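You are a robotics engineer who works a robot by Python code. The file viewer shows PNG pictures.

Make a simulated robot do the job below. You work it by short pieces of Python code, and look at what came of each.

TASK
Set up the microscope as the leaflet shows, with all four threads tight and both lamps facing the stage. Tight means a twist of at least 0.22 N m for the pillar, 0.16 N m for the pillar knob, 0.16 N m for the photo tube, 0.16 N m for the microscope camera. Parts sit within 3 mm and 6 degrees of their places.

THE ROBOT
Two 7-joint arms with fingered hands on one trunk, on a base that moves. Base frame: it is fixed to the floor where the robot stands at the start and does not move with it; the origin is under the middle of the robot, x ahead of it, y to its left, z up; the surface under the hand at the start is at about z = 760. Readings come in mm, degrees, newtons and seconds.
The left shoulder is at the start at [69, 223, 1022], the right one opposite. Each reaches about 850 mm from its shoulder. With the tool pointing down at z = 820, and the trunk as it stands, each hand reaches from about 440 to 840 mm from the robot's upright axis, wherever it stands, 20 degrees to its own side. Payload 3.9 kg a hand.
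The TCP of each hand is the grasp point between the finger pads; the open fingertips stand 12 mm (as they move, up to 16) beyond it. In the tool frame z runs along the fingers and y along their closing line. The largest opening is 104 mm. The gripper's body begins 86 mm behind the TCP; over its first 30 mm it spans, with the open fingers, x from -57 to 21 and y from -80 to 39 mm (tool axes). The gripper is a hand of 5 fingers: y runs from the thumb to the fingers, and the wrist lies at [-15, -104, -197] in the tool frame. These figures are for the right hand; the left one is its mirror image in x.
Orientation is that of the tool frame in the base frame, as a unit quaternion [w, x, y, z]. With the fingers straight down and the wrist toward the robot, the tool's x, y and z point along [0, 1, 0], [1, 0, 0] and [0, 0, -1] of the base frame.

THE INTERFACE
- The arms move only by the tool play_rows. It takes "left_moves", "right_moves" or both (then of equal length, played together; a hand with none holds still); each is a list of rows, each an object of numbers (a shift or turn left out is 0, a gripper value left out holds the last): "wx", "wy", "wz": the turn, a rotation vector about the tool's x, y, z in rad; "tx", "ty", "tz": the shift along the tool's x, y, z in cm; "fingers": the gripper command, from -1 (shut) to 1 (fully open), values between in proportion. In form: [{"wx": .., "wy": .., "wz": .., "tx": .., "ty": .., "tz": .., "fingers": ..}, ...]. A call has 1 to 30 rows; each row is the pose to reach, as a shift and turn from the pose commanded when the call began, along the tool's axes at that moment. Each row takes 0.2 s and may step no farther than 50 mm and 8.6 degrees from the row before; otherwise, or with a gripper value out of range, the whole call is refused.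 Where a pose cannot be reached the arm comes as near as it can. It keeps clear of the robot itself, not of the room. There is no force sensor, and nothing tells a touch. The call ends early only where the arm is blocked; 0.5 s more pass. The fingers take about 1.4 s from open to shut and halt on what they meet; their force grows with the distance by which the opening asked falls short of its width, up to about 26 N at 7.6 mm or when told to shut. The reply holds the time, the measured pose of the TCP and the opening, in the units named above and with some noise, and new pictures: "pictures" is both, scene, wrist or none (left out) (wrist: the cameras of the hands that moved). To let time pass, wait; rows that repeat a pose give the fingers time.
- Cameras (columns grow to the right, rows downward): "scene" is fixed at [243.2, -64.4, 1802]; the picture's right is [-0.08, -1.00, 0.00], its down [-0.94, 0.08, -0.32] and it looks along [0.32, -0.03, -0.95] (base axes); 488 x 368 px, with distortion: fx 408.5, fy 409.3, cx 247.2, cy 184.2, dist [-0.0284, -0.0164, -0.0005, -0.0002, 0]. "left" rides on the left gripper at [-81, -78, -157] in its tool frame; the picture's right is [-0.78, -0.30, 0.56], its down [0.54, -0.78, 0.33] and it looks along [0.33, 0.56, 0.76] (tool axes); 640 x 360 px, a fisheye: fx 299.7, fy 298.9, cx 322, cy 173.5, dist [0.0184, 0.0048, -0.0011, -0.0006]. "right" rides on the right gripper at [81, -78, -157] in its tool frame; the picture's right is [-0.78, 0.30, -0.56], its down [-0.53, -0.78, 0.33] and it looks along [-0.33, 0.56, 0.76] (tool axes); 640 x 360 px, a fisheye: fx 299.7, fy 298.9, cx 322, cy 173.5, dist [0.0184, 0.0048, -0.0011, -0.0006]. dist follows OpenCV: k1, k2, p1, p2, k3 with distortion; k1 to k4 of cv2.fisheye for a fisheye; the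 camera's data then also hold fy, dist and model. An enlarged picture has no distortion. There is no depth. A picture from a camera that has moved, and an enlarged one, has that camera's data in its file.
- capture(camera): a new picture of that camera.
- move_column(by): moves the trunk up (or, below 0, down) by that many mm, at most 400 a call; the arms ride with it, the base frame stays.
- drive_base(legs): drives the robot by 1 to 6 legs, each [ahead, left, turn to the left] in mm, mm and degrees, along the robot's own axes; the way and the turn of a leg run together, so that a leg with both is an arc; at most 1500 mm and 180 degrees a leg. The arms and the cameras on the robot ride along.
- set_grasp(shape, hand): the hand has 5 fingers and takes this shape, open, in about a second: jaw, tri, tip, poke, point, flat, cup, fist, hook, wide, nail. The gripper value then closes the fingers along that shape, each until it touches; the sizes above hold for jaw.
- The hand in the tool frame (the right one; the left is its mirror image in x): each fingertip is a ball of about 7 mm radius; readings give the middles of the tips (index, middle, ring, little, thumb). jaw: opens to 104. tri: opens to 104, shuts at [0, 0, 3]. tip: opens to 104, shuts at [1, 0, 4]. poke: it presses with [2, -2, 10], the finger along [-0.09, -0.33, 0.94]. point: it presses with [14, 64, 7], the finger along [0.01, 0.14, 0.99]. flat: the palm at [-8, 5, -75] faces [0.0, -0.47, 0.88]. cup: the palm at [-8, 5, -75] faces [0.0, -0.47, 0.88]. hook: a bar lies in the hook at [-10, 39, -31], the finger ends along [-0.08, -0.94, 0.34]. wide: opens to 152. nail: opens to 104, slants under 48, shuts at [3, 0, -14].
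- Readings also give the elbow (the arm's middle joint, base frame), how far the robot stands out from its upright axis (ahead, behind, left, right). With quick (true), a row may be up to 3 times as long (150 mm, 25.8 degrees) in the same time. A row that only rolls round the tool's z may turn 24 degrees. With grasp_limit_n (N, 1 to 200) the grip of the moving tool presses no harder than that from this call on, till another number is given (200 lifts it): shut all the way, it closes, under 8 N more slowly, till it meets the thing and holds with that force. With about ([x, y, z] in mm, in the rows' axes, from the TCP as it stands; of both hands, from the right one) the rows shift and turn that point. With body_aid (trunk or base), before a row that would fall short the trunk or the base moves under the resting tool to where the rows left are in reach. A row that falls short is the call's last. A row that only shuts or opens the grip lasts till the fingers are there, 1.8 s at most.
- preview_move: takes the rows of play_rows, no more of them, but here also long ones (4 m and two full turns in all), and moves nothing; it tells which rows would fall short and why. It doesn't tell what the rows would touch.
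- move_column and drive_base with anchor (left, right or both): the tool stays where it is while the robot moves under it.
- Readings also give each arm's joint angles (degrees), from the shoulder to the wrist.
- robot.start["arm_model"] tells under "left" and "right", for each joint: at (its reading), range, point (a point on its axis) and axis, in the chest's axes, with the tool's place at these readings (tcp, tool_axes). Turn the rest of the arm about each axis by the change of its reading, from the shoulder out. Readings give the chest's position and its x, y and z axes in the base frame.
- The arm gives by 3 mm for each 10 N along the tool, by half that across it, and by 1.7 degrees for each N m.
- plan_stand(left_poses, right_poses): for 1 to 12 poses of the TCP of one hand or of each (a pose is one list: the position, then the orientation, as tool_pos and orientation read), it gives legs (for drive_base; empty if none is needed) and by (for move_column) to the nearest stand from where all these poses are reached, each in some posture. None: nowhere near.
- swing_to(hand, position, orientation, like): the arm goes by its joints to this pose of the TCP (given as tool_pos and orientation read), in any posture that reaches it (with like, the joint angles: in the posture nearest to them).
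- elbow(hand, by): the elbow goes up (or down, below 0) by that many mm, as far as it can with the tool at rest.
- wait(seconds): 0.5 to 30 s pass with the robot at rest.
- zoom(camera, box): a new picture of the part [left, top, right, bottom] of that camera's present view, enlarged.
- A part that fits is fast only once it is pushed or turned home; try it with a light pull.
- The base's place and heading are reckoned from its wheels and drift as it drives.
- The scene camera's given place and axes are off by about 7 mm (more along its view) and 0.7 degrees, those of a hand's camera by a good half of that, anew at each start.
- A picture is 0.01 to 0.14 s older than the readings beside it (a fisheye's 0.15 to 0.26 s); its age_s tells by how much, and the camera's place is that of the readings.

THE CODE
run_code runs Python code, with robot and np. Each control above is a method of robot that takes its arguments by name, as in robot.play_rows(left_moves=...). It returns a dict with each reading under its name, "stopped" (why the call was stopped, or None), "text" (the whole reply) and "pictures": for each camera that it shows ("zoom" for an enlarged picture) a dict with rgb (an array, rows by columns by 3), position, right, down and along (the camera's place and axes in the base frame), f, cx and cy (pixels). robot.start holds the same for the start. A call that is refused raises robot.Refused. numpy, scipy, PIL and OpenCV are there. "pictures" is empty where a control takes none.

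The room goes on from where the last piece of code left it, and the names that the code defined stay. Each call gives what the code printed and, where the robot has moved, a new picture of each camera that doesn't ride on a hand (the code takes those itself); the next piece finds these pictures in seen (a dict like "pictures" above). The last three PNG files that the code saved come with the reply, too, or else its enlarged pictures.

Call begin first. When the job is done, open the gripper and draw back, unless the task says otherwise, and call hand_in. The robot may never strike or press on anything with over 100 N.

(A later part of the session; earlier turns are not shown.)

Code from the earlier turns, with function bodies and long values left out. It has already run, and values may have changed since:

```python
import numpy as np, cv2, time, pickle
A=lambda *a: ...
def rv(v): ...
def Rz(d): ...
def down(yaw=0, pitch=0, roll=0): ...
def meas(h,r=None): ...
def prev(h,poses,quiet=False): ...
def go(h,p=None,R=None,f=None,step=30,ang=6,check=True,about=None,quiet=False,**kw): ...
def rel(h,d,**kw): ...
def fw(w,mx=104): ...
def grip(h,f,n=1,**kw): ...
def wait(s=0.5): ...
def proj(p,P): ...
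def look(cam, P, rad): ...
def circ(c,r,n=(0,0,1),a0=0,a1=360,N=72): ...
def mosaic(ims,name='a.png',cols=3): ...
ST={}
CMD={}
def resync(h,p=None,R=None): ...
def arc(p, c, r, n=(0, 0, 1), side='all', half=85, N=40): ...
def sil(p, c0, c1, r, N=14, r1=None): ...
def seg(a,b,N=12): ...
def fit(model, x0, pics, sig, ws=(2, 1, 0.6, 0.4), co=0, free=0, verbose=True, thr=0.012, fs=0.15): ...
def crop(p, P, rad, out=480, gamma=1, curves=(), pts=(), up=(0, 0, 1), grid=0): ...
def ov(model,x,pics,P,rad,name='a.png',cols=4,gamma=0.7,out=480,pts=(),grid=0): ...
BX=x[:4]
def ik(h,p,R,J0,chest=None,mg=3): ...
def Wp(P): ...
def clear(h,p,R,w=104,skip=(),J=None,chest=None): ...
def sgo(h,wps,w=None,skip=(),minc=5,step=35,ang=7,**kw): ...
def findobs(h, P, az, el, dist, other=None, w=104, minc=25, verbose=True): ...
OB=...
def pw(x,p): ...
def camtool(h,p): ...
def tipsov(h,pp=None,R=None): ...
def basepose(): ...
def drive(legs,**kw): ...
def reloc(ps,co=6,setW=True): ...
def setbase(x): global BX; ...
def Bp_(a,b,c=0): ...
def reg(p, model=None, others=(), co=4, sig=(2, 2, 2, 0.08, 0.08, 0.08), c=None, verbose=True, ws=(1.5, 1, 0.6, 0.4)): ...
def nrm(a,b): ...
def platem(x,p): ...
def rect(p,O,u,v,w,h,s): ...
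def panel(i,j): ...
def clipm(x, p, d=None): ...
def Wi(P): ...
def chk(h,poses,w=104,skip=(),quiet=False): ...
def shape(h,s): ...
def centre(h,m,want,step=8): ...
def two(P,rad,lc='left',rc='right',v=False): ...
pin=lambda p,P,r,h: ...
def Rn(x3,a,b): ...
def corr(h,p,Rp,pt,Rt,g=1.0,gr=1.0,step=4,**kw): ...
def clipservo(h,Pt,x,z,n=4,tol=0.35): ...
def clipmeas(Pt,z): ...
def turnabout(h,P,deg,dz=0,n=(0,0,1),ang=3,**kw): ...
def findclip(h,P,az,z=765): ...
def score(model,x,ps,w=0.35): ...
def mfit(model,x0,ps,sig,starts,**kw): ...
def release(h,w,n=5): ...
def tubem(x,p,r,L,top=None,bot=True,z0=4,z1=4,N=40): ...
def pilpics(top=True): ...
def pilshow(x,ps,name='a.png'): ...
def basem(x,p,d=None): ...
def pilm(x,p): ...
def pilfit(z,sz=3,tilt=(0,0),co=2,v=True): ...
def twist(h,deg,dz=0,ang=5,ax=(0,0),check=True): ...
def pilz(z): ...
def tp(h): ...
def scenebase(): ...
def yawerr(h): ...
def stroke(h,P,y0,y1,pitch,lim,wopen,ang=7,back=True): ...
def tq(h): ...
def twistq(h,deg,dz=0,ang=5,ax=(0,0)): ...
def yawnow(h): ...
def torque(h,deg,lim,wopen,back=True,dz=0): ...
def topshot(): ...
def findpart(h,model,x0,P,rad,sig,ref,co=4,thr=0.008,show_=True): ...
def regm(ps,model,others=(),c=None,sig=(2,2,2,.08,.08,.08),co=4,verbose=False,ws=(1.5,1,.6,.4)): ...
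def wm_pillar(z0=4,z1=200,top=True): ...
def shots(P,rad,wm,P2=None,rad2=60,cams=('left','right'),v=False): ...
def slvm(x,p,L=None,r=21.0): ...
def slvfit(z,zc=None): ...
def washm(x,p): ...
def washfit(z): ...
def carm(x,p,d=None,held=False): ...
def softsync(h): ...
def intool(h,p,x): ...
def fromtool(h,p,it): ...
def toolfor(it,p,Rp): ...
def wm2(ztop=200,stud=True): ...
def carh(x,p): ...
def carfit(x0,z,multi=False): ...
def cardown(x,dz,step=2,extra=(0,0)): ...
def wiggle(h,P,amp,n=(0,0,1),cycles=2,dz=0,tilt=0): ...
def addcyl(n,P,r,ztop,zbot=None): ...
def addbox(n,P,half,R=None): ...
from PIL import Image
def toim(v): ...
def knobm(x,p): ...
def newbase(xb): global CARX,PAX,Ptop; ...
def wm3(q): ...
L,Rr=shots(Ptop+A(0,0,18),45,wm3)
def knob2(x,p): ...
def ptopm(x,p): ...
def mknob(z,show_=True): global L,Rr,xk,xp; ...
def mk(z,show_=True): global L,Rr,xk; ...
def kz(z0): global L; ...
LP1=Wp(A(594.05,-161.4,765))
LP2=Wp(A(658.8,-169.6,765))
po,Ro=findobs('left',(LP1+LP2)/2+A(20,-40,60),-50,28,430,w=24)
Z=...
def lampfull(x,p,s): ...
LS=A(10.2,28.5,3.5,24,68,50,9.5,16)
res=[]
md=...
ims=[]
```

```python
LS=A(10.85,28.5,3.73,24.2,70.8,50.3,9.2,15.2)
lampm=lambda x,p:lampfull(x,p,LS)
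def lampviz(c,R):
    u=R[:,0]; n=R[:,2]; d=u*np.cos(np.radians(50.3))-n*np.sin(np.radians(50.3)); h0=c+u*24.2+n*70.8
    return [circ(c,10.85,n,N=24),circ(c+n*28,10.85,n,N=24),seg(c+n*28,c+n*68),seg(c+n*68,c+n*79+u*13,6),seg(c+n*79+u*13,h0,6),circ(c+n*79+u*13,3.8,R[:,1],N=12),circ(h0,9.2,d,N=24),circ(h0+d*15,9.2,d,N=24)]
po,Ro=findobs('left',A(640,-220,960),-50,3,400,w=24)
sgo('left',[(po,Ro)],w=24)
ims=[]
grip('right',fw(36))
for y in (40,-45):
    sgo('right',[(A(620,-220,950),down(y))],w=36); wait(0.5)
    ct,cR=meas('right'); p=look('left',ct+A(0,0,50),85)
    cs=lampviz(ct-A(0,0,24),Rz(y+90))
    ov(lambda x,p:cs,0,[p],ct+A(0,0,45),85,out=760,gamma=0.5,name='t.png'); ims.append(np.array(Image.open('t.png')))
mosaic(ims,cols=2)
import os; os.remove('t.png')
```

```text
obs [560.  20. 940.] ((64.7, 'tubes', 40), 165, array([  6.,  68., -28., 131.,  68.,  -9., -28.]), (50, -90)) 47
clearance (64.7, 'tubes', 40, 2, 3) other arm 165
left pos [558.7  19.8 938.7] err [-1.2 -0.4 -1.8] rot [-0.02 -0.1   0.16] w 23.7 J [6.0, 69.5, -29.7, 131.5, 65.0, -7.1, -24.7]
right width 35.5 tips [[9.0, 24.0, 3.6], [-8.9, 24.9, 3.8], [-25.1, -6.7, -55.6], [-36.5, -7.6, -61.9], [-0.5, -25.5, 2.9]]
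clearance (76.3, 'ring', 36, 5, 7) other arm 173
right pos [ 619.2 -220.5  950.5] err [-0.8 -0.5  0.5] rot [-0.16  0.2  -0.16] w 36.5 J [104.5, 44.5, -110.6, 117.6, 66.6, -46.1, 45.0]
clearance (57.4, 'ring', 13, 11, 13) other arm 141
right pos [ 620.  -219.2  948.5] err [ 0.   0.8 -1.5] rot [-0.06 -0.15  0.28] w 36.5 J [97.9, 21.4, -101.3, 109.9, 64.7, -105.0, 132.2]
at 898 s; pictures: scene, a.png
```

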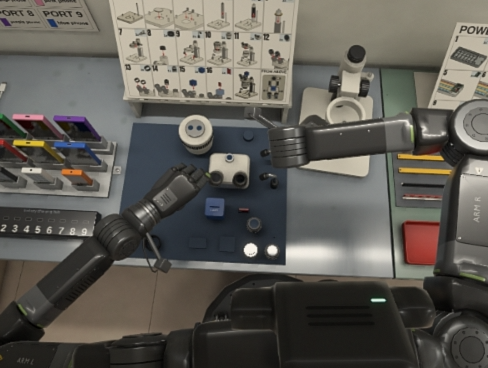

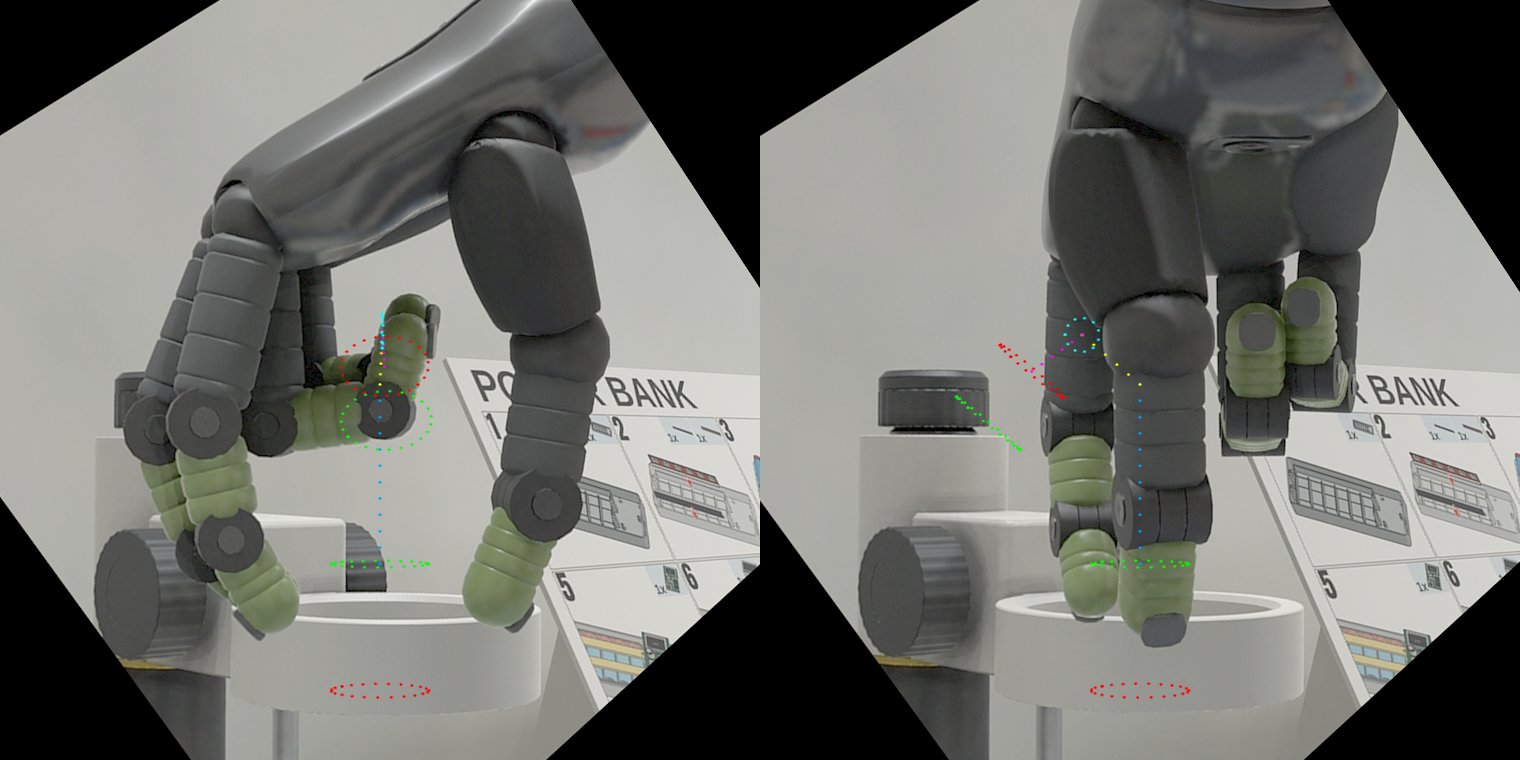

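```python
print(down(0,0,15)[:,0], [j['range'] for j in robot.start['arm_model']['right']['joints']] if 'joints' in robot.start['arm_model']['right'] else robot.start['arm_model']['right'].keys())
LA=res[0][:3].copy(); LB=res[1][:3].copy(); LA[2]=LB[2]=765
def lean(h,psi,rho):
    R=down(psi); sx=1 if h=='right' else -1
    for s in (1,-1):
        Q=rv(R[:,1]*np.radians(rho)*s)@R
        if Q[2,0]*sx>=0: return Q
def lgrip(h,foot,az,delta,rho,hb=16):
    psi=(az-90-delta) if h=='right' else (az+90+delta); psi=(psi+180)%360-180
    R=lean(h,psi,rho); return A(foot)+A(0,0,hb)-R@A(0,1.3,3.5),R
def evalp(h,p,R,w,skip):
    J=ik(h,p,R,ST['r'][h+'_joint angles']); return J
print(evalp('right',*lgrip('right',LA,83,28,15),36,()))
for dl in (0,10,20,28,35):
  for rho in (8,15,22):
    p,R=lgrip('right',LA,83,dl,rho); q,Q=lgrip('right',Bp_(0,-80),BX[3]+90,dl,rho)
    print(dl,rho,clear('right',p,R,36,('lamp1','lampn1','lamph1','mat','table')),clear('right',q,Q,36,('pinR','stand')),clear('right',q+A(0,0,35),Q,36,('pinR','stand')))
```

```text
[0.     0.9659 0.2588] dict_keys(['at', 'range', 'point', 'axis', 'slides', 'tcp', 'tool_axes'])
(array([  79.2786,   16.2397, -115.9681,  109.076 ,   32.4923,  -88.0653,  148.7573]), True)
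0 8 (11.3, 'lampn2', 16) (24.0, 'ring', 53) (23.4, 'ring', 53)
0 15 (13.4, 'lampn2', 16) (25.7, 'table', 10) (35.2, 'block', 7)
0 22 (15.7, 'lamp2', 4) (24.7, 'table', 10) (41.2, 'block', 7)
10 8 (14.8, 'lamp2', 4) (24.1, 'ring', 55) (24.2, 'ring', 53)
10 15 (15.4, 'lamp2', 4) (25.7, 'table', 10) (36.1, 'ring', 53)
10 22 (16.0, 'lamp2', 4) (24.7, 'table', 10) (46.7, 'block', 7)
20 8 (15.5, 'lamp2', 4) (21.7, 'ring', 55) (22.2, 'ring', 49)
20 15 (16.8, 'lamp2', 4) (25.7, 'table', 10) (31.9, 'ring', 48)
20 22 (17.8, 'lamp2', 3) (24.7, 'table', 10) (40.5, 'ring', 48)
28 8 (17.5, 'lamp2', 4) (16.5, 'ring', 52) (16.4, 'ring', 50)
28 15 (18.9, 'lamp2', 3) (25.7, 'table', 10) (26.4, 'ring', 48)
28 22 (20.0, 'lamp2', 3) (24.7, 'table', 10) (35.0, 'ring', 48)
35 8 (20.0, 'lamp2', 4) (10.5, 'ring', 52) (10.7, 'ring', 51)
35 15 (21.3, 'lamp2', 3) (23.7, 'ring', 51) (21.2, 'ring', 49)
35 22 (22.6, 'lamp2', 3) (24.7, 'table', 10) (29.9, 'ring', 48)
at 898 s; pictures: none, as the robot has not moved
```

```python
print(robot.start['arm_model']['right']['range'])
p,R=lgrip('right',LA,83,10,12); q,Q=lgrip('right',Bp_(0,-80),BX[3]+90,10,12)
prev('right',[(p+A(0,0,110),R),(p,R),(p+A(0,0,110),R),(q+A(-90,0,110),Q),(q+A(0,0,40),Q),(q,Q)])
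po,Ro=findobs('left',LA+A(40,-40,60),-48,28,470,w=24)
sgo('left',[(po,Ro)],w=24)
grip('right',fw(42))
sgo('right',[(p+A(0,0,130),R)],w=42); resync('right',p+A(0,0,110),R)
x,m=findpart('right',lampm,np.r_[LA,83,0,0],LA+A(0,10,40),65,[3,3,0.3,3,0.3,0.3],(0,0,16))
```

```text
[[-66.0, 170.0], [-23.0, 147.0], [-147.0, 147.0], [2.0, 144.0], [-164.0, 164.0], [-115.0, 115.0], [-172.0, 172.0]]
obs [518.  35. 975.] ((110.8, 'tubes', 40), 153, array([ 19.,  88., -46., 136.,  52.,   7.,  18.]), (110, 30)) 20
clearance (78.2, 'tubes', 40, 0, 3) other arm 147
left pos [518.9  36.2 974.5] err [ 1.1  1.6 -0.9] rot [-0.27  0.09 -0.06] w 23.7 J [28.7, 88.6, -56.2, 135.9, 52.9, 8.8, 16.7]
right width 41.2 tips [[9.1, 27.8, 3.9], [-7.8, 27.4, 3.4], [-25.1, -6.7, -55.6], [-36.5, -7.6, -61.9], [0.2, -27.9, 3.1]]
clearance (63.7, 'ring', 14, 0, 5) other arm 102
right pos [ 591.6 -157.6  915. ] err [0.1 0.4 0.6] rot [ 0.08  0.07 -0.08] w 41.3 J [98.2, 23.9, -109.1, 122.8, 47.3, -83.2, 128.4]
right pos [ 591.6 -157.9  894. ] err [ 0.1  0.1 -0.4] rot [ 0.17  0.14 -0.07] w 41.3 J [93.2, 24.3, -108.3, 122.0, 43.0, -84.4, 127.7]
fit [ 592.65 -159.07  765.02   82.97   -0.05    0.14] med [0.1] n [86] 
in tool [-22.9   2.4 110.8] tips [[9.1, 27.8, 3.9], [-7.8, 27.4, 3.4], [0.2, -27.9, 3.1]]
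at 903 s; pictures: scene, a.png
```

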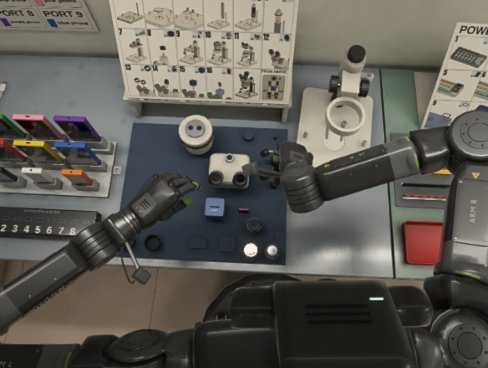

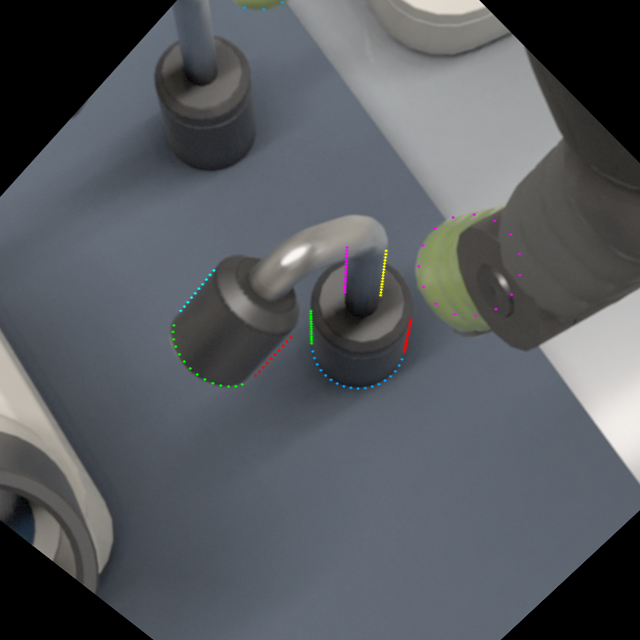

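```python
def centrez(h,m,want,up,step=12):
    c,C=CMD[h]; return go(h,c+C@(A(m)-A(want))+A(0,0,up),step=step)
WL=A(0,1.3,3.5)
centrez('right',m,WL,40,step=15)
x,m=findpart('right',lampm,x,x[:3]+A(0,10,40),65,[3,3,0.3,3,0.3,0.3],(0,0,16),show_=False)
centrez('right',m,WL,0,step=10)
x,m=findpart('right',lampm,x,x[:3]+A(0,10,40),65,[3,3,0.3,3,0.3,0.3],(0,0,16),show_=False)
Lq=look('left',x[:3]+A(0,10,40),65); Rq=look('right',x[:3]+A(0,10,40),65)
ov(lampm,x,[Lq,Rq],x[:3]+A(0,10,40),60,out=700,gamma=0.55)
```

```text
right pos [ 593.6 -157.7  826.2] err [1.  0.6 1.5] rot [ 0.17  0.14 -0.07] w 41.3 J [84.8, 22.9, -113.3, 116.1, 33.0, -80.4, 129.7]
fit [ 591.5  -158.85  765.03   82.86   -0.15    0.21] med [0.08] n [86] 
in tool [-8.9 -1.  44.3] tips [[9.1, 27.8, 3.9], [-7.8, 27.4, 3.4], [0.2, -27.9, 3.1]]
right pos [ 591.  -157.3  782.8] err [ 0.7  0.6 -0.1] rot [ 0.17  0.14 -0.07] w 41.3 J [79.9, 21.5, -116.0, 111.9, 27.5, -78.1, 131.7]
fit [ 592.27 -158.09  765.05   83.01   -0.22    0.33] med [0.06] n [101] 
in tool [0.3 1.9 2.1] tips [[9.1, 27.8, 3.9], [-7.8, 27.4, 3.4], [0.2, -27.9, 3.1]]
at 908 s; pictures: scene, a.png
```

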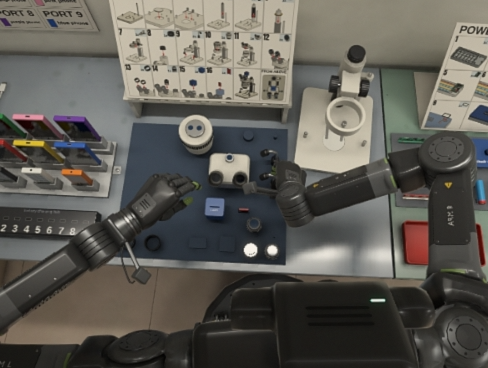

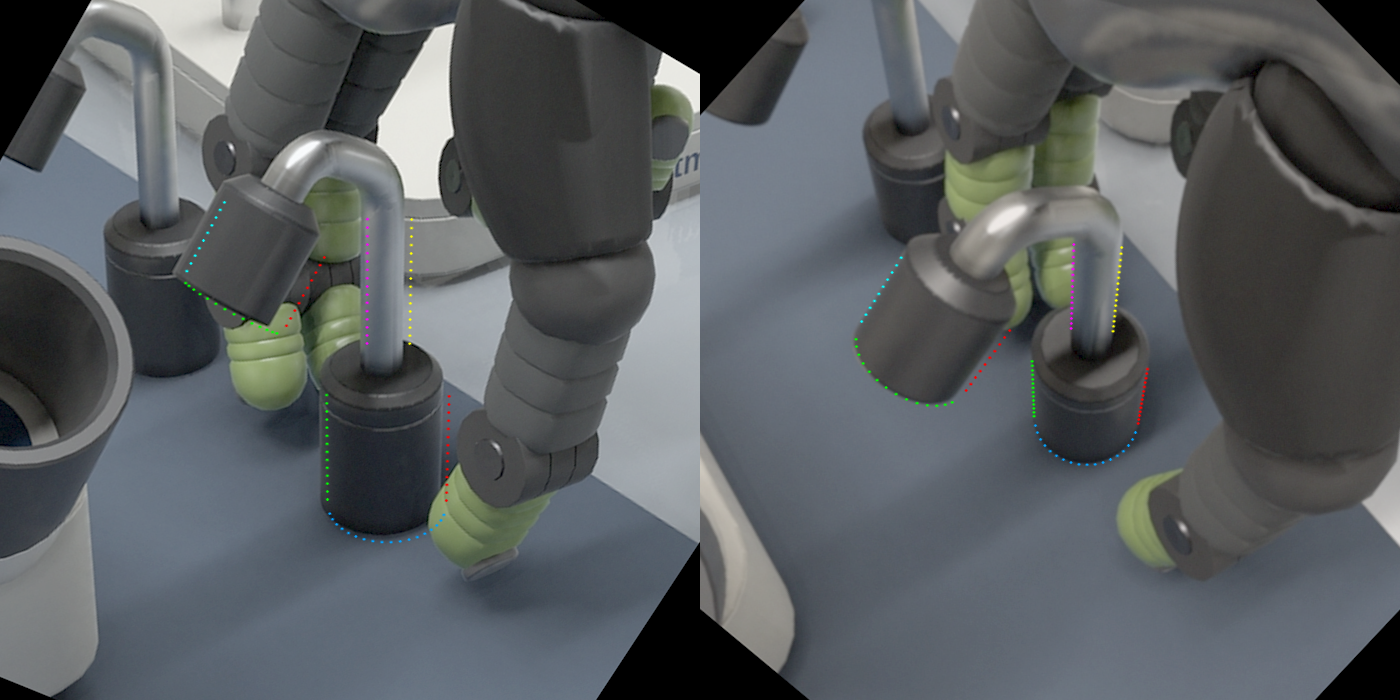

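```python
centrez('right',m,WL,0.7,step=5)
grip('right',fw(28),grasp_limit_n=10)
grip('right',-1,n=2,grasp_limit_n=10)
x,m=findpart('right',lampm,x,x[:3]+A(0,10,40),65,[2,2,0.3,3,1,1],(0,0,16),show_=False)
rel('right',A(0,0,10),step=4)
x1,m=findpart('right',lampm,x+A(0,0,10,0,0,0),x[:3]+A(0,10,45),65,[2,2,2,3,1,1],(0,0,16),show_=False)
Lq=look('left',x[:3]+A(0,10,40),65); Rq=look('right',x[:3]+A(0,10,40),65)
ov(lampm,x1,[Lq,Rq],x[:3]+A(0,10,40),60,out=700,gamma=0.55)
```

```text
right pos [ 591.5 -157.4  786.6] err [0.6 0.6 1.6] rot [ 0.17  0.14 -0.07] w 41.3 J [80.1, 21.6, -115.8, 112.2, 27.8, -78.3, 131.5]
right width 28.1 tips [[9.2, 20.2, 3.5], [-9.2, 20.4, 3.7], [-25.1, -6.7, -55.6], [-37.8, -7.7, -62.5], [0.7, -20.5, 3.3]]
right width 16.3 tips [[9.0, 15.4, 4.5], [-8.6, 15.2, 2.9], [-24.6, -7.7, -62.5], [-36.7, -7.1, -67.0], [-0.5, -15.3, 3.3]]
fit [ 592.7  -158.51  765.04   83.78   -0.34    0.53] med [0.13] n [97] 
in tool [-0.3  0.9  4.7] tips [[9.0, 15.4, 4.5], [-8.6, 15.2, 2.9], [-0.5, -15.3, 3.3]]
right pos [ 592.7 -156.6  794.3] err [ 1.8  1.4 -0.7] rot [ 0.08  0.07 -0.08] w 17.3 J [80.8, 22.0, -115.1, 113.2, 28.6, -79.1, 131.0]
fit [ 592.12 -159.24  773.35   84.57   -0.45   -0.14] med [0.13] n [87] 
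in tool [-0.5  1.5  4.3] tips [[9.0, 15.4, 4.5], [-8.4, 15.3, 4.6], [-0.2, -13.8, 1.7]]
at 914 s; pictures: scene, a.png
```

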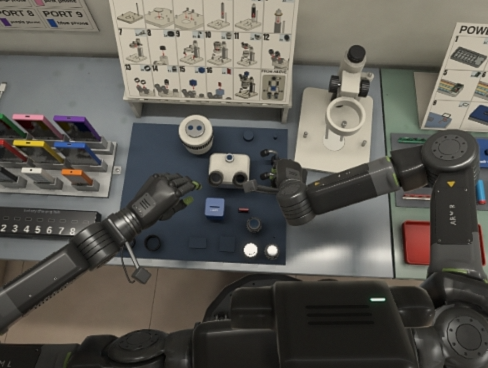

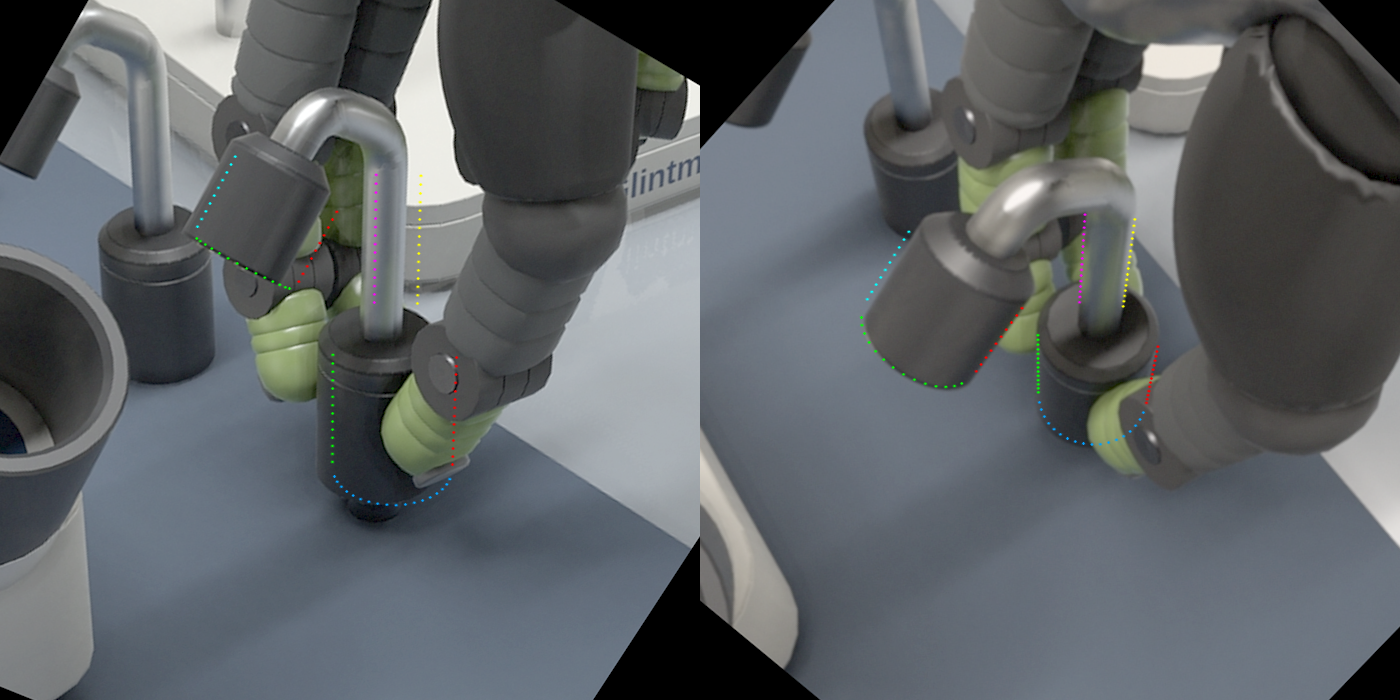

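```python
rel('right',A(0,0,22),step=5)
for k in ('lamp1','lampn1','lamph1'): del OB[k]
addcyl('peg1',Wi(LA),5,782,765)
rel('right',A(0,0,50),step=20)
q,Q=lgrip('right',Bp_(0,-80),BX[3]+90,10,12)
c,C=CMD['right']
sgo('right',[(A(585,-260,885),C),(q+A(-100,-15,75),Q),(q+A(-40,-10,50),Q)],w=20)
resync('right',q+A(-30,-8,45),Q)
sgo('right',[(q+A(0,0,37),Q)],w=20,skip=('pinR',))
po,Ro=findobs('left',Bp_(0,-70,45),-58,17,470,w=24)
sgo('left',[(po,Ro)],w=24)
```

```text
right pos [ 590.5 -159.3  819.3] err [-0.4 -1.3  2.3] rot [ 0.17  0.14 -0.07] w 17.3 J [83.9, 22.6, -114.0, 115.9, 31.8, -80.4, 130.6]
right pos [ 589.5 -159.9  868.4] err [-1.4 -1.9  1.4] rot [ 0.17  0.14 -0.07] w 17.5 J [89.2, 24.1, -110.1, 120.2, 38.4, -83.3, 128.3]
clearance (32.0, 'ring', 6, 4, 10) other arm 117
right pos [ 646.7 -422.2  851.8] err [ 0.9 -1.3  1.4] rot [-0.04  0.16  0.04] w 16.5 J [94.6, 64.3, -119.3, 116.1, 35.2, -54.0, 104.5]
right pos [ 656.5 -419.5  843.3] err [ 0.7 -0.6 -2.1] rot [-0.04  0.16  0.04] w 16.5 J [89.8, 63.2, -114.2, 113.7, 35.3, -54.4, 102.8]
clearance (31.0, 'ring', 53, 0, 1) other arm 334
right pos [ 687.2 -411.4  836.6] err [ 1.4 -0.5 -0.8] rot [-0.04  0.14  0.2 ] w 16.5 J [88.5, 58.2, -113.0, 106.8, 37.3, -52.4, 101.7]
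obs [ 619. -114.  947.] ((81.3, 'tubes', 40), 162, array([ 50.,  43., -66., 126.,  31., -40., -25.]), (50, -90)) 36
clearance (81.3, 'tubes', 40, 8, 9) other arm 162
left pos [ 618.6 -113.6  948.7] err [-0.4  0.2  1.3] rot [0.08 0.21 0.3 ] w 23.7 J [44.3, 41.5, -58.8, 126.9, 33.3, -43.1, -31.1]
at 924 s; pictures: scene
```

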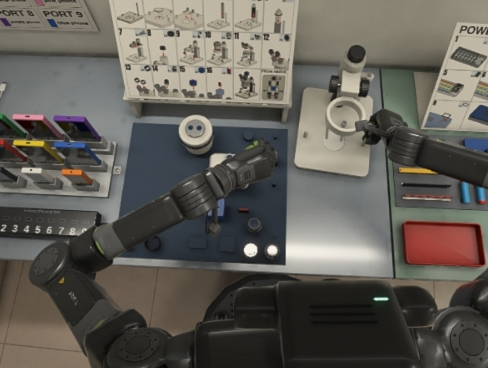

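```python
PR=Bp_(0,-80); PL=Bp_(0,80)
def pinm(P): return lambda x,p: sil(p,P+A(0,0,2),P+A(0,0,19),5,10)+[arc(p,P+A(0,0,22),3.7,side='far',half=60,N=8)]
def mlamp(PP,x0,sig=(2,2,2,3,1.2,1.2),co=3,show_=True,rad=62):
    global L,Rr
    Cn=x0[:3]+A(0,0,26)+Rz(x0[3])@A(10,0,0)
    L,Rr=shots(Cn,rad+5,wm3)
    x=fit(lampm,x0,[L,Rr],sig,co=co,thr=0.008,verbose=False)
    tgt=np.degrees(np.arctan2(*(BX[:2]-PP[:2])[::-1]))
    print('lamp rel',(x[:3]-PP).round(2),'yaw err',round((x[3]-tgt+180)%360-180,1),'tilt',x[4:].round(2))
    if show_: ov(lambda x,p:lampm(x,p)+pinm(PP)(x,p),x,[L,Rr],Cn,rad,out=760,gamma=0.55)
    return x
xl=mlamp(PR,np.r_[PR+A(0,0,36),BX[3]+91,0,0])
```

```text
lamp rel [ 2.85 -0.09 32.57] yaw err 2.0 tilt [-0.1  -2.46]
at 924 s; pictures: scene, a.png
```

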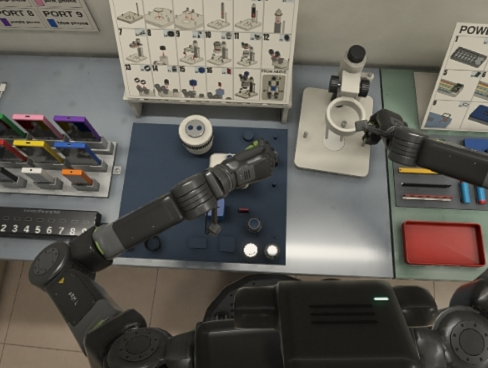

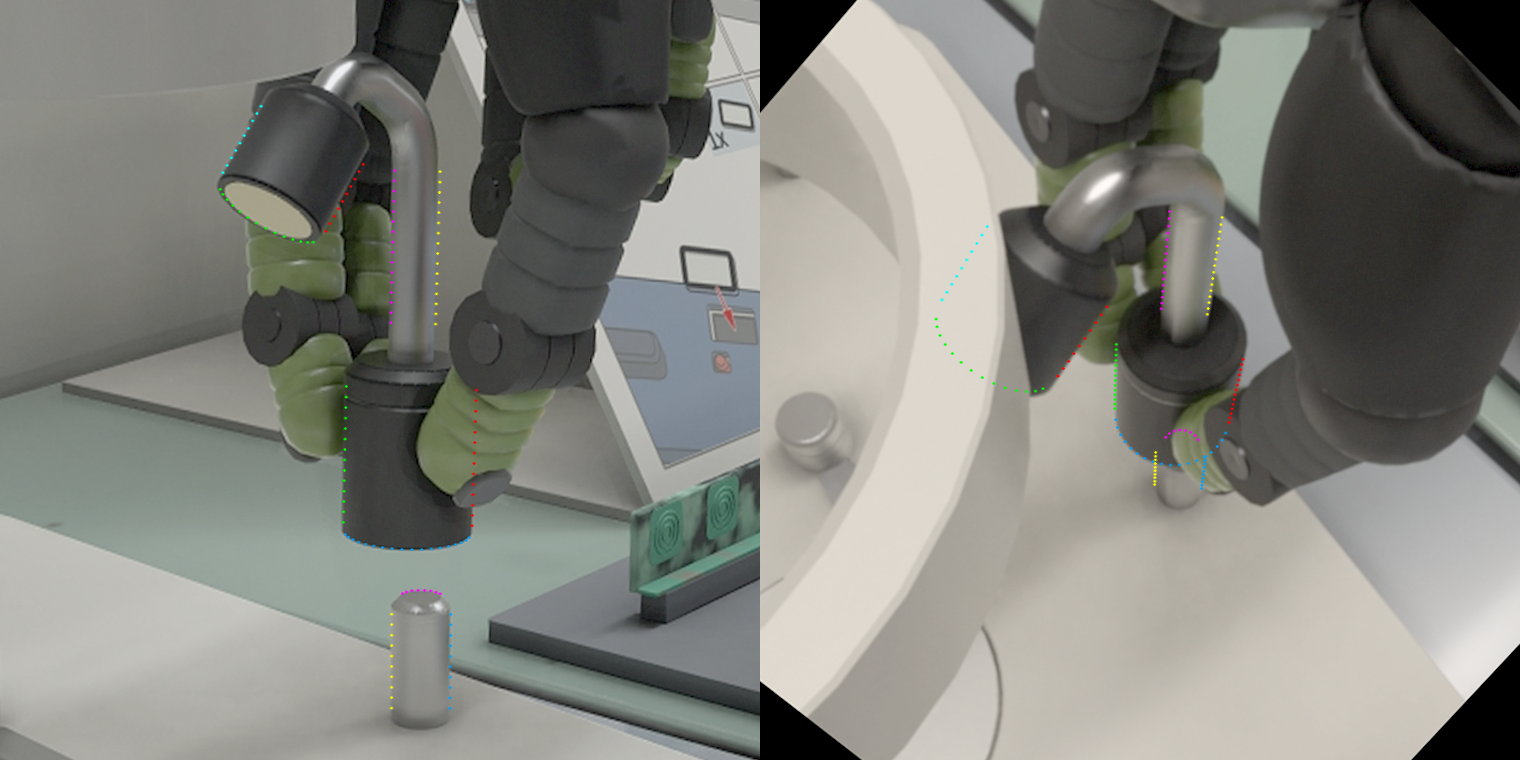

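```python
def rect(p,c,u,n,u0,u1,w0,w1,s=10):
    U,Wv=np.meshgrid(np.arange(u0,u1,1/s),np.arange(w1,w0,-1/s))
    Pp=c+U[...,None]*u+Wv[...,None]*n; uv=proj(p,Pp.reshape(-1,3)).reshape(U.shape+(2,)).astype(np.float32)
    im=cv2.remap(p['rgb'],uv[...,0],uv[...,1],cv2.INTER_CUBIC); im=(255*(im/255.)**0.55).astype(np.uint8).copy()
    for g in range(int(np.ceil(u0/10))*10,int(u1),10): cv2.line(im,(int((g-u0)*s),0),(int((g-u0)*s),im.shape[0]),(255,255,0),1); cv2.putText(im,str(g),(int((g-u0)*s)+2,14),0,0.5,(255,0,0),1)
    for g in range(int(np.ceil(w0/10))*10,int(w1),10): cv2.line(im,(0,int((w1-g)*s)),(im.shape[1],int((w1-g)*s)),(255,255,0),1); cv2.putText(im,str(g),(2,int((w1-g)*s)-2),0,0.5,(255,0,0),1)
    return im
x=res[0]; u=Rz(x[3])@A(1,0,0)
Image.fromarray(np.hstack([rect(p,x[:3],u,A(0,0,1),-20,50,-12,92,9) for p in (Z[0],Z[2])])).save('a.png')
```

```text
at 924 s; pictures: a.png
```

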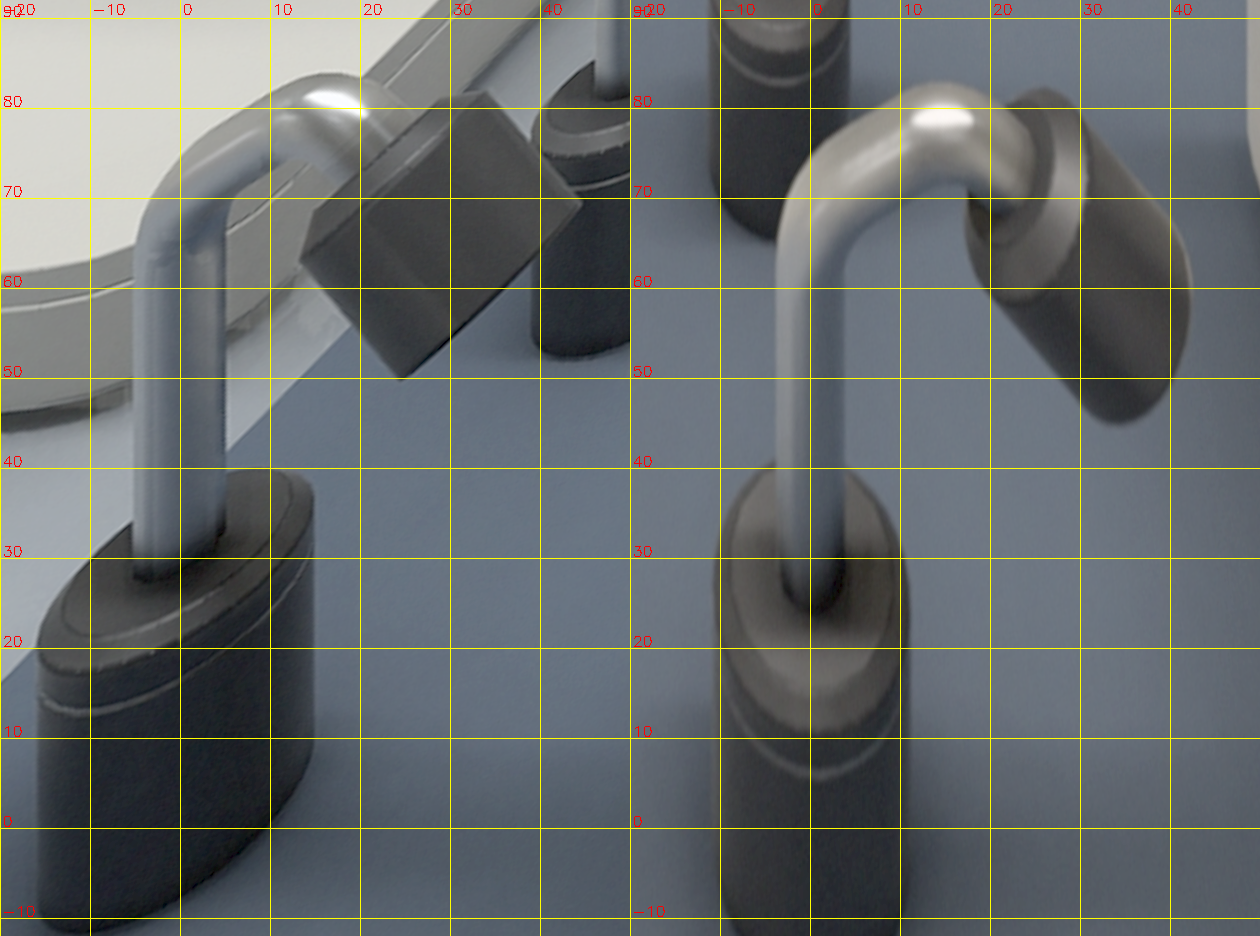

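```python
from scipy.interpolate import CubicSpline
CL0=A([[0,58],[0.2,65],[2,70],[6,73.5],[11,76.5],[15,77.3],[19,75.5],[22,72.5]]) if False else np.array([[0,58],[0.2,65],[2,70],[6,73.5],[11,76.5],[15,77.3],[19,75.5],[22,72.5]],float)
def mkcl(off):
    s=np.r_[0,np.cumsum(np.linalg.norm(np.diff(CL0,axis=0),axis=1))]; T=CubicSpline(s,CL0)(s,1); T/=np.linalg.norm(T,axis=1)[:,None]
    Cc=CL0+np.c_[-T[:,1],T[:,0]]*np.r_[0,off][:,None]; sp=CubicSpline(s,Cc); ss=np.linspace(s[1]-2,s[-2],22); return sp(ss),sp(ss,1)
def lamp2f(x,p,s,cl):
    R=Rn(x[3],x[4],x[5]); c=A(x[:3]); n=R[:,2]; u=R[:,0]
    cs=lampfull(x,p,s[:8]); Pc=c+np.outer(cl[0][:,0],u)+np.outer(cl[0][:,1],n); T=np.outer(cl[1][:,0],u)+np.outer(cl[1][:,1],n)
    E=np.cross(T,p['o']-Pc); E/=np.linalg.norm(E,axis=1)[:,None]
    cs+=[Pc+E*s[2],Pc-E*s[2],arc(p,c+n*s[8],s[0],n,'near',65,16),arc(p,c+n*s[9],s[10],n,'near',75,16)]
    return cs
x0=np.r_[res[0][:3],res[1][:3],83,83,LS,22.5,30,9,np.zeros(7)]
def md(x,p):
    k=0 if (p is Z[0] or p is Z[2] or p.get('k')==0) else 1
    return lamp2f(np.r_[x[3*k:3*k+3],x[6+k],0,0],p,x[8:19],mkcl(x[19:]))
for i,p in enumerate(Z): p['k']=i%2
xx=fit(md,x0,Z,np.r_[[1]*6,1,1,0.3,0.01,0.2,1,1,2,0.4,1,1,1,0.5,[0.8]*7],ws=(1.4,1,.6,.4),thr=0.006)
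LS2=xx[8:19]; CLF=mkcl(xx[19:]); lampm=lambda x,p:lamp2f(x,p,LS2,CLF)
ov(md,xx,[Z[0],Z[2]],LP1+A(0,12,42),55,out=700,gamma=0.55,name='b.png')
xl=fit(lampm,xl,[L,Rr],(2,2,2,3,2,2),co=2,thr=0.008); print(xl[:3]-PR)
ov(lambda x,p:lampm(x,p)+pinm(PR)(x,p),xl,[L,Rr],xl[:3]+A(0,10,30),60,out=760,gamma=0.55)
```

```text
fit [ 592.83 -157.61  765.25  656.99 -165.43  765.44   83.38   83.52   10.83   28.5     3.73   24.6    70.95   50.02    9.37   15.35   22.19   30.77    9.22
    0.03    0.21    0.75   -0.34   -0.29    0.13    0.  ] med [0.08, 0.06, 0.11, 0.12] n [150, 134, 135, 140] 
fit [ 690.4  -411.15  813.15   80.42    0.55   -3.22] med [0.14, 0.18] n [141, 113] 
[ 3.0887 -0.374  32.153 ]
at 924 s; pictures: b.png, a.png
```

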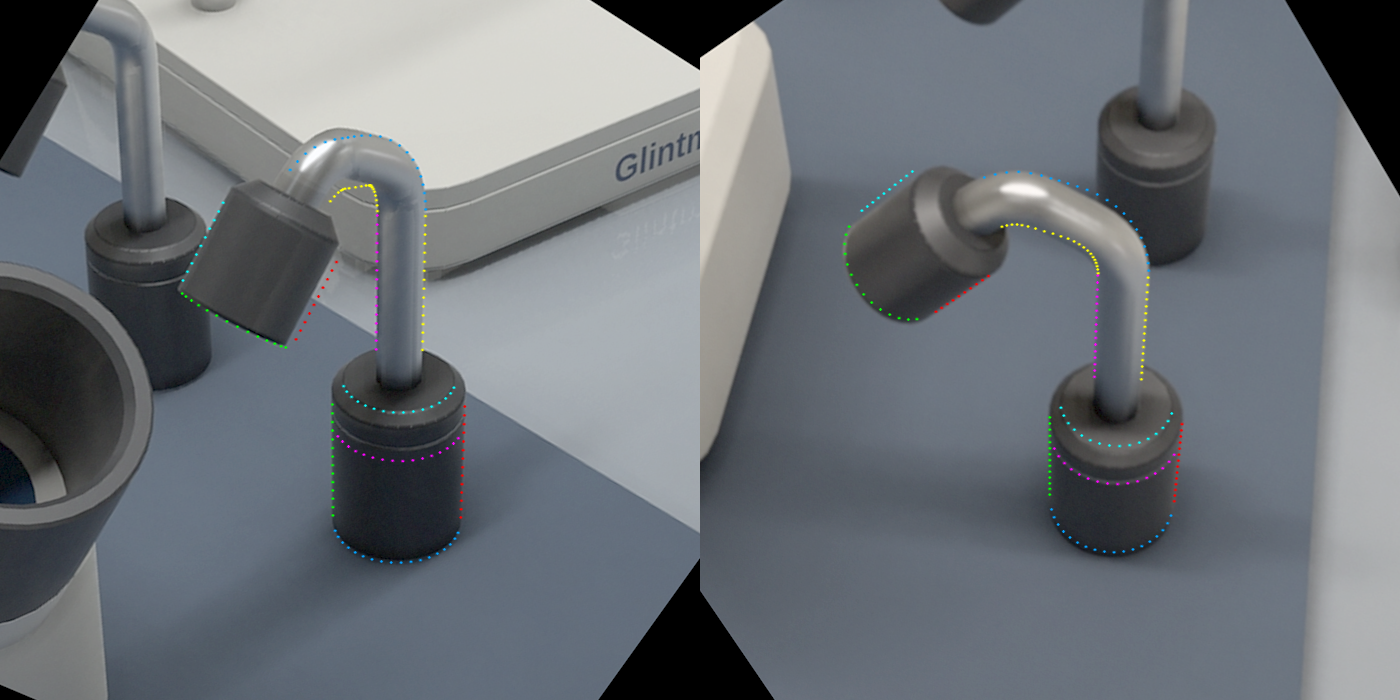

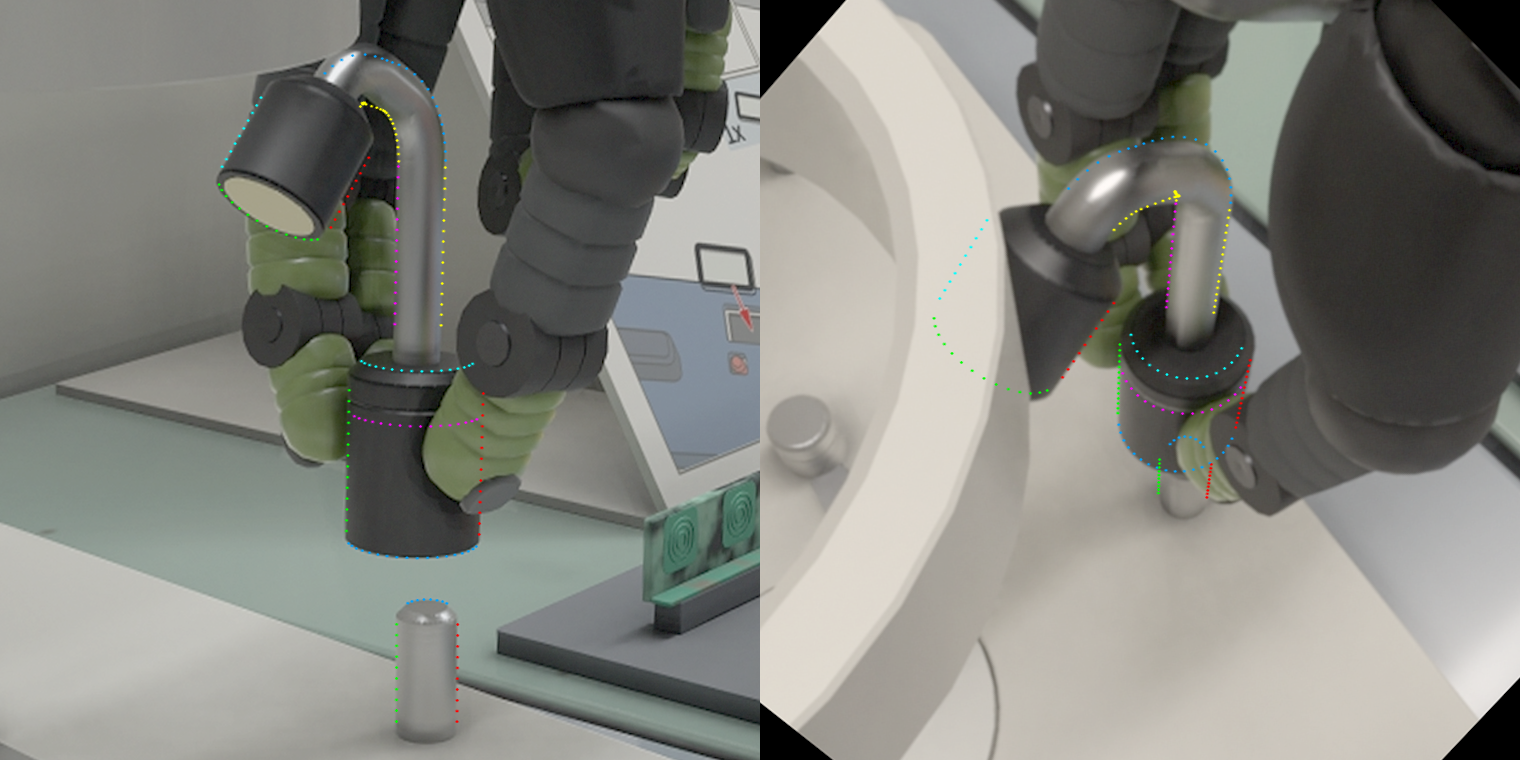

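```python
CL0=np.array([[0,58],[0.2,64.5],[2,69.7],[6,73.6],[11,77.0],[15.2,78.2],[19.3,76.6],[22.4,73.3]],float)
x0=np.r_[res[0][:2],res[1][:2],res[0][:2],res[1][:2],83.2,83.2,10.85,28.5,3.65,24.6,71.3,50,9.1,15.3,24.0,30.2,9,np.zeros(7)]
def md(x,p):
    k=p['kk']
    return lamp2f(np.r_[x[2*k:2*k+2],765,x[8+k%2],0,0],p,x[10:21],mkcl(x[21:]))
for i,p in enumerate(Z): p['kk']=i
xx=fit(md,x0,Z,np.r_[[1]*8,1,1,0.3,0.01,0.2,1,1,2,0.4,1,0.6,0.6,0.5,[0.6]*7],ws=(1.0,.8,.6,.4),thr=0.006)
LS2=xx[10:21]; CLF=mkcl(xx[21:])
ov(md,xx,[Z[0],Z[2]],LP1+A(0,12,42),55,out=700,gamma=0.55,name='b.png')
L0,R0=L,Rr
po,Ro=findobs('left',Bp_(0,-70,45),-30,14,470,w=24)
sgo('left',[(po,Ro)],w=24)
xl=mlamp(PR,xl,sig=(2,2,2,3,2,2),show_=False)
xl=fit(lampm,xl,[L0,L,Rr],(2,2,2,3,2,2),co=1.5,thr=0.008); print(xl[:3]-PR)
ov(lambda x,p:lampm(x,p)+pinm(PR)(x,p),xl,[L0,L,Rr],xl[:3]+A(0,10,30),60,out=640,gamma=0.55)
```

```text
fit [ 593.44 -158.29  657.9  -166.3   591.78 -157.6   656.1  -165.4    82.86   82.95   10.82   28.5     3.74   24.76   71.02   49.97    8.91   15.62   24.62
   30.2     8.74    0.19    0.39    0.43    0.12    0.25    0.17    0.  ] med [0.06, 0.07, 0.07, 0.08] n [185, 160, 177, 175] 
obs [ 483. -211.  932.] ((111.6, 'eye2', 45), 152, array([-12.,  12., -48., 133., -21., -25.,   0.]), (110, 30)) 42
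clearance (77.9, 'tubes', 40, 0, 8) other arm 142
left pos [ 482.7 -211.4  931.1] err [-0.8 -0.1 -1.2] rot [-0.19  0.08  0.31] w 23.7 J [-13.9, 10.1, -45.9, 133.0, -16.8, -23.8, -4.9]
lamp rel [ 0.88 -0.67 33.66] yaw err 3.5 tilt [0.74 0.05]
fit [ 688.18 -411.44  814.65   80.33    0.85    0.02] med [0.17, 0.07, 0.09] n [113, 153, 124] 
[ 0.8618 -0.6651 33.6482]
at 927 s; pictures: scene, b.png, a.png
```

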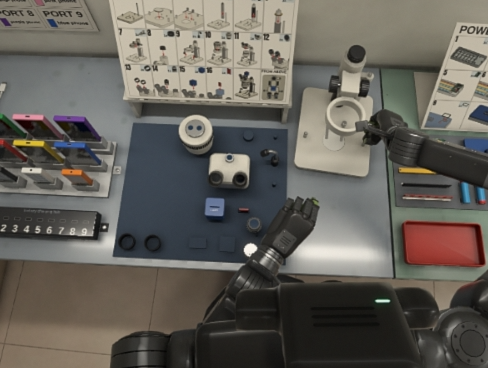

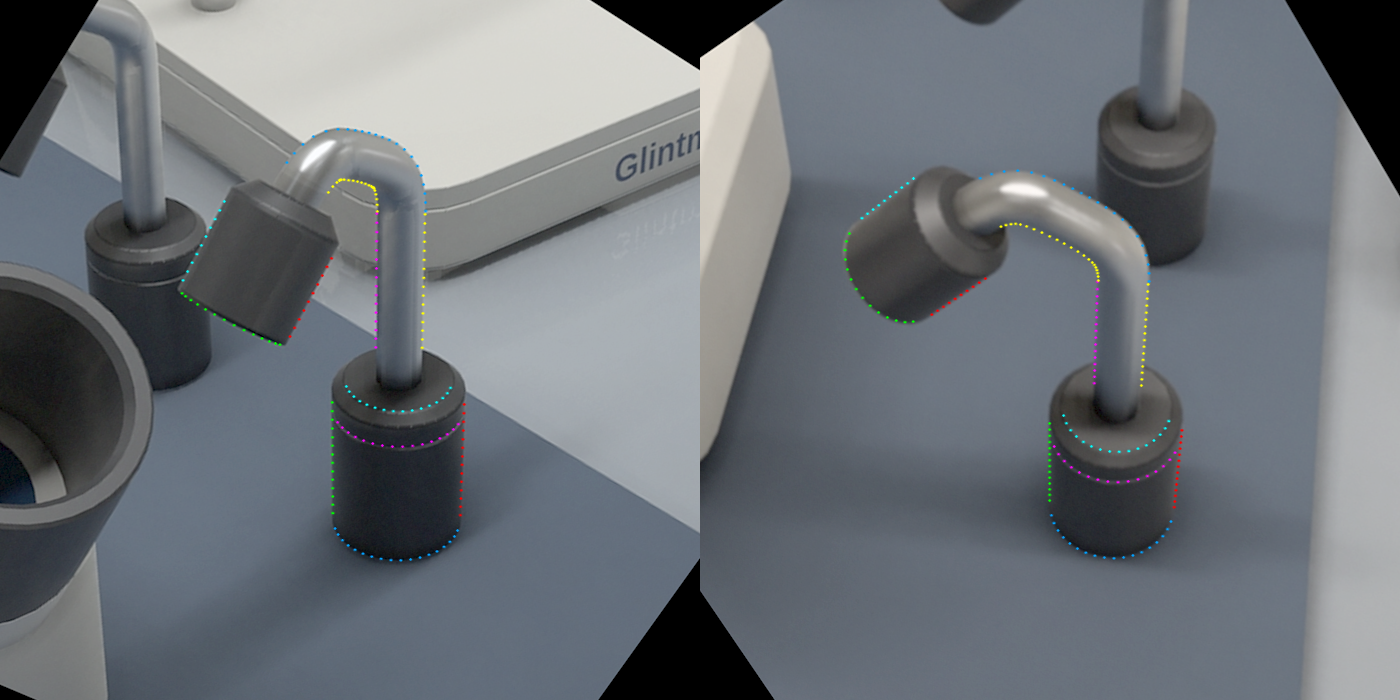

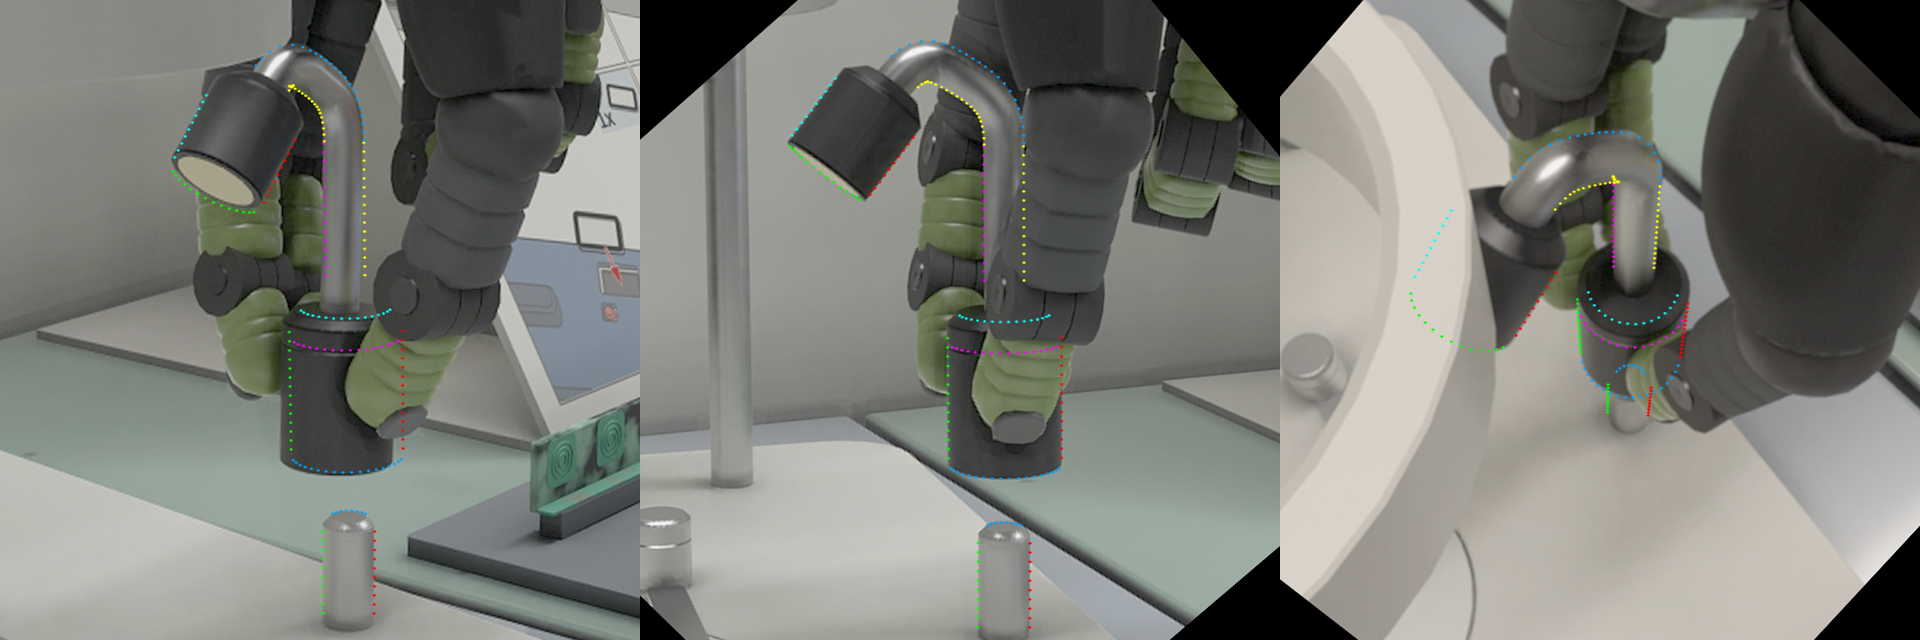

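```python
def tolamp(h,x,PP,z,gr=0.8,step=3):
    tgt=np.degrees(np.arctan2(*(BX[:2]-PP[:2])[::-1]))
    corr(h,x[:3],Rn(*x[3:6]),PP+A(0,0,z),Rz(tgt),gr=gr,step=step); return np.r_[PP+A(0,0,z),tgt,0,0]
xl=mlamp(PR,tolamp('right',xl,PR,24.5),show_=False)
xl=mlamp(PR,tolamp('right',xl,PR,23.3))
```

```text
right pos [ 684.8 -410.6  829.2] err [ 0.1 -0.5  1. ] rot [ 0.09 -0.12 -0.07] w 16.3 J [86.3, 57.4, -112.1, 107.3, 33.6, -55.1, 107.2]
lamp rel [-0.21  0.61 24.6 ] yaw err -0.7 tilt [-0.01 -1.  ]
right pos [ 685.4 -410.2  827.4] err [0.5 0.3 0.5] rot [ 0.04 -0.13 -0.19] w 16.3 J [86.3, 57.1, -112.3, 107.4, 33.4, -55.7, 106.7]
lamp rel [-0.84  0.81 23.81] yaw err -0.1 tilt [ 0.22 -0.28]
at 931 s; pictures: scene, a.png
```

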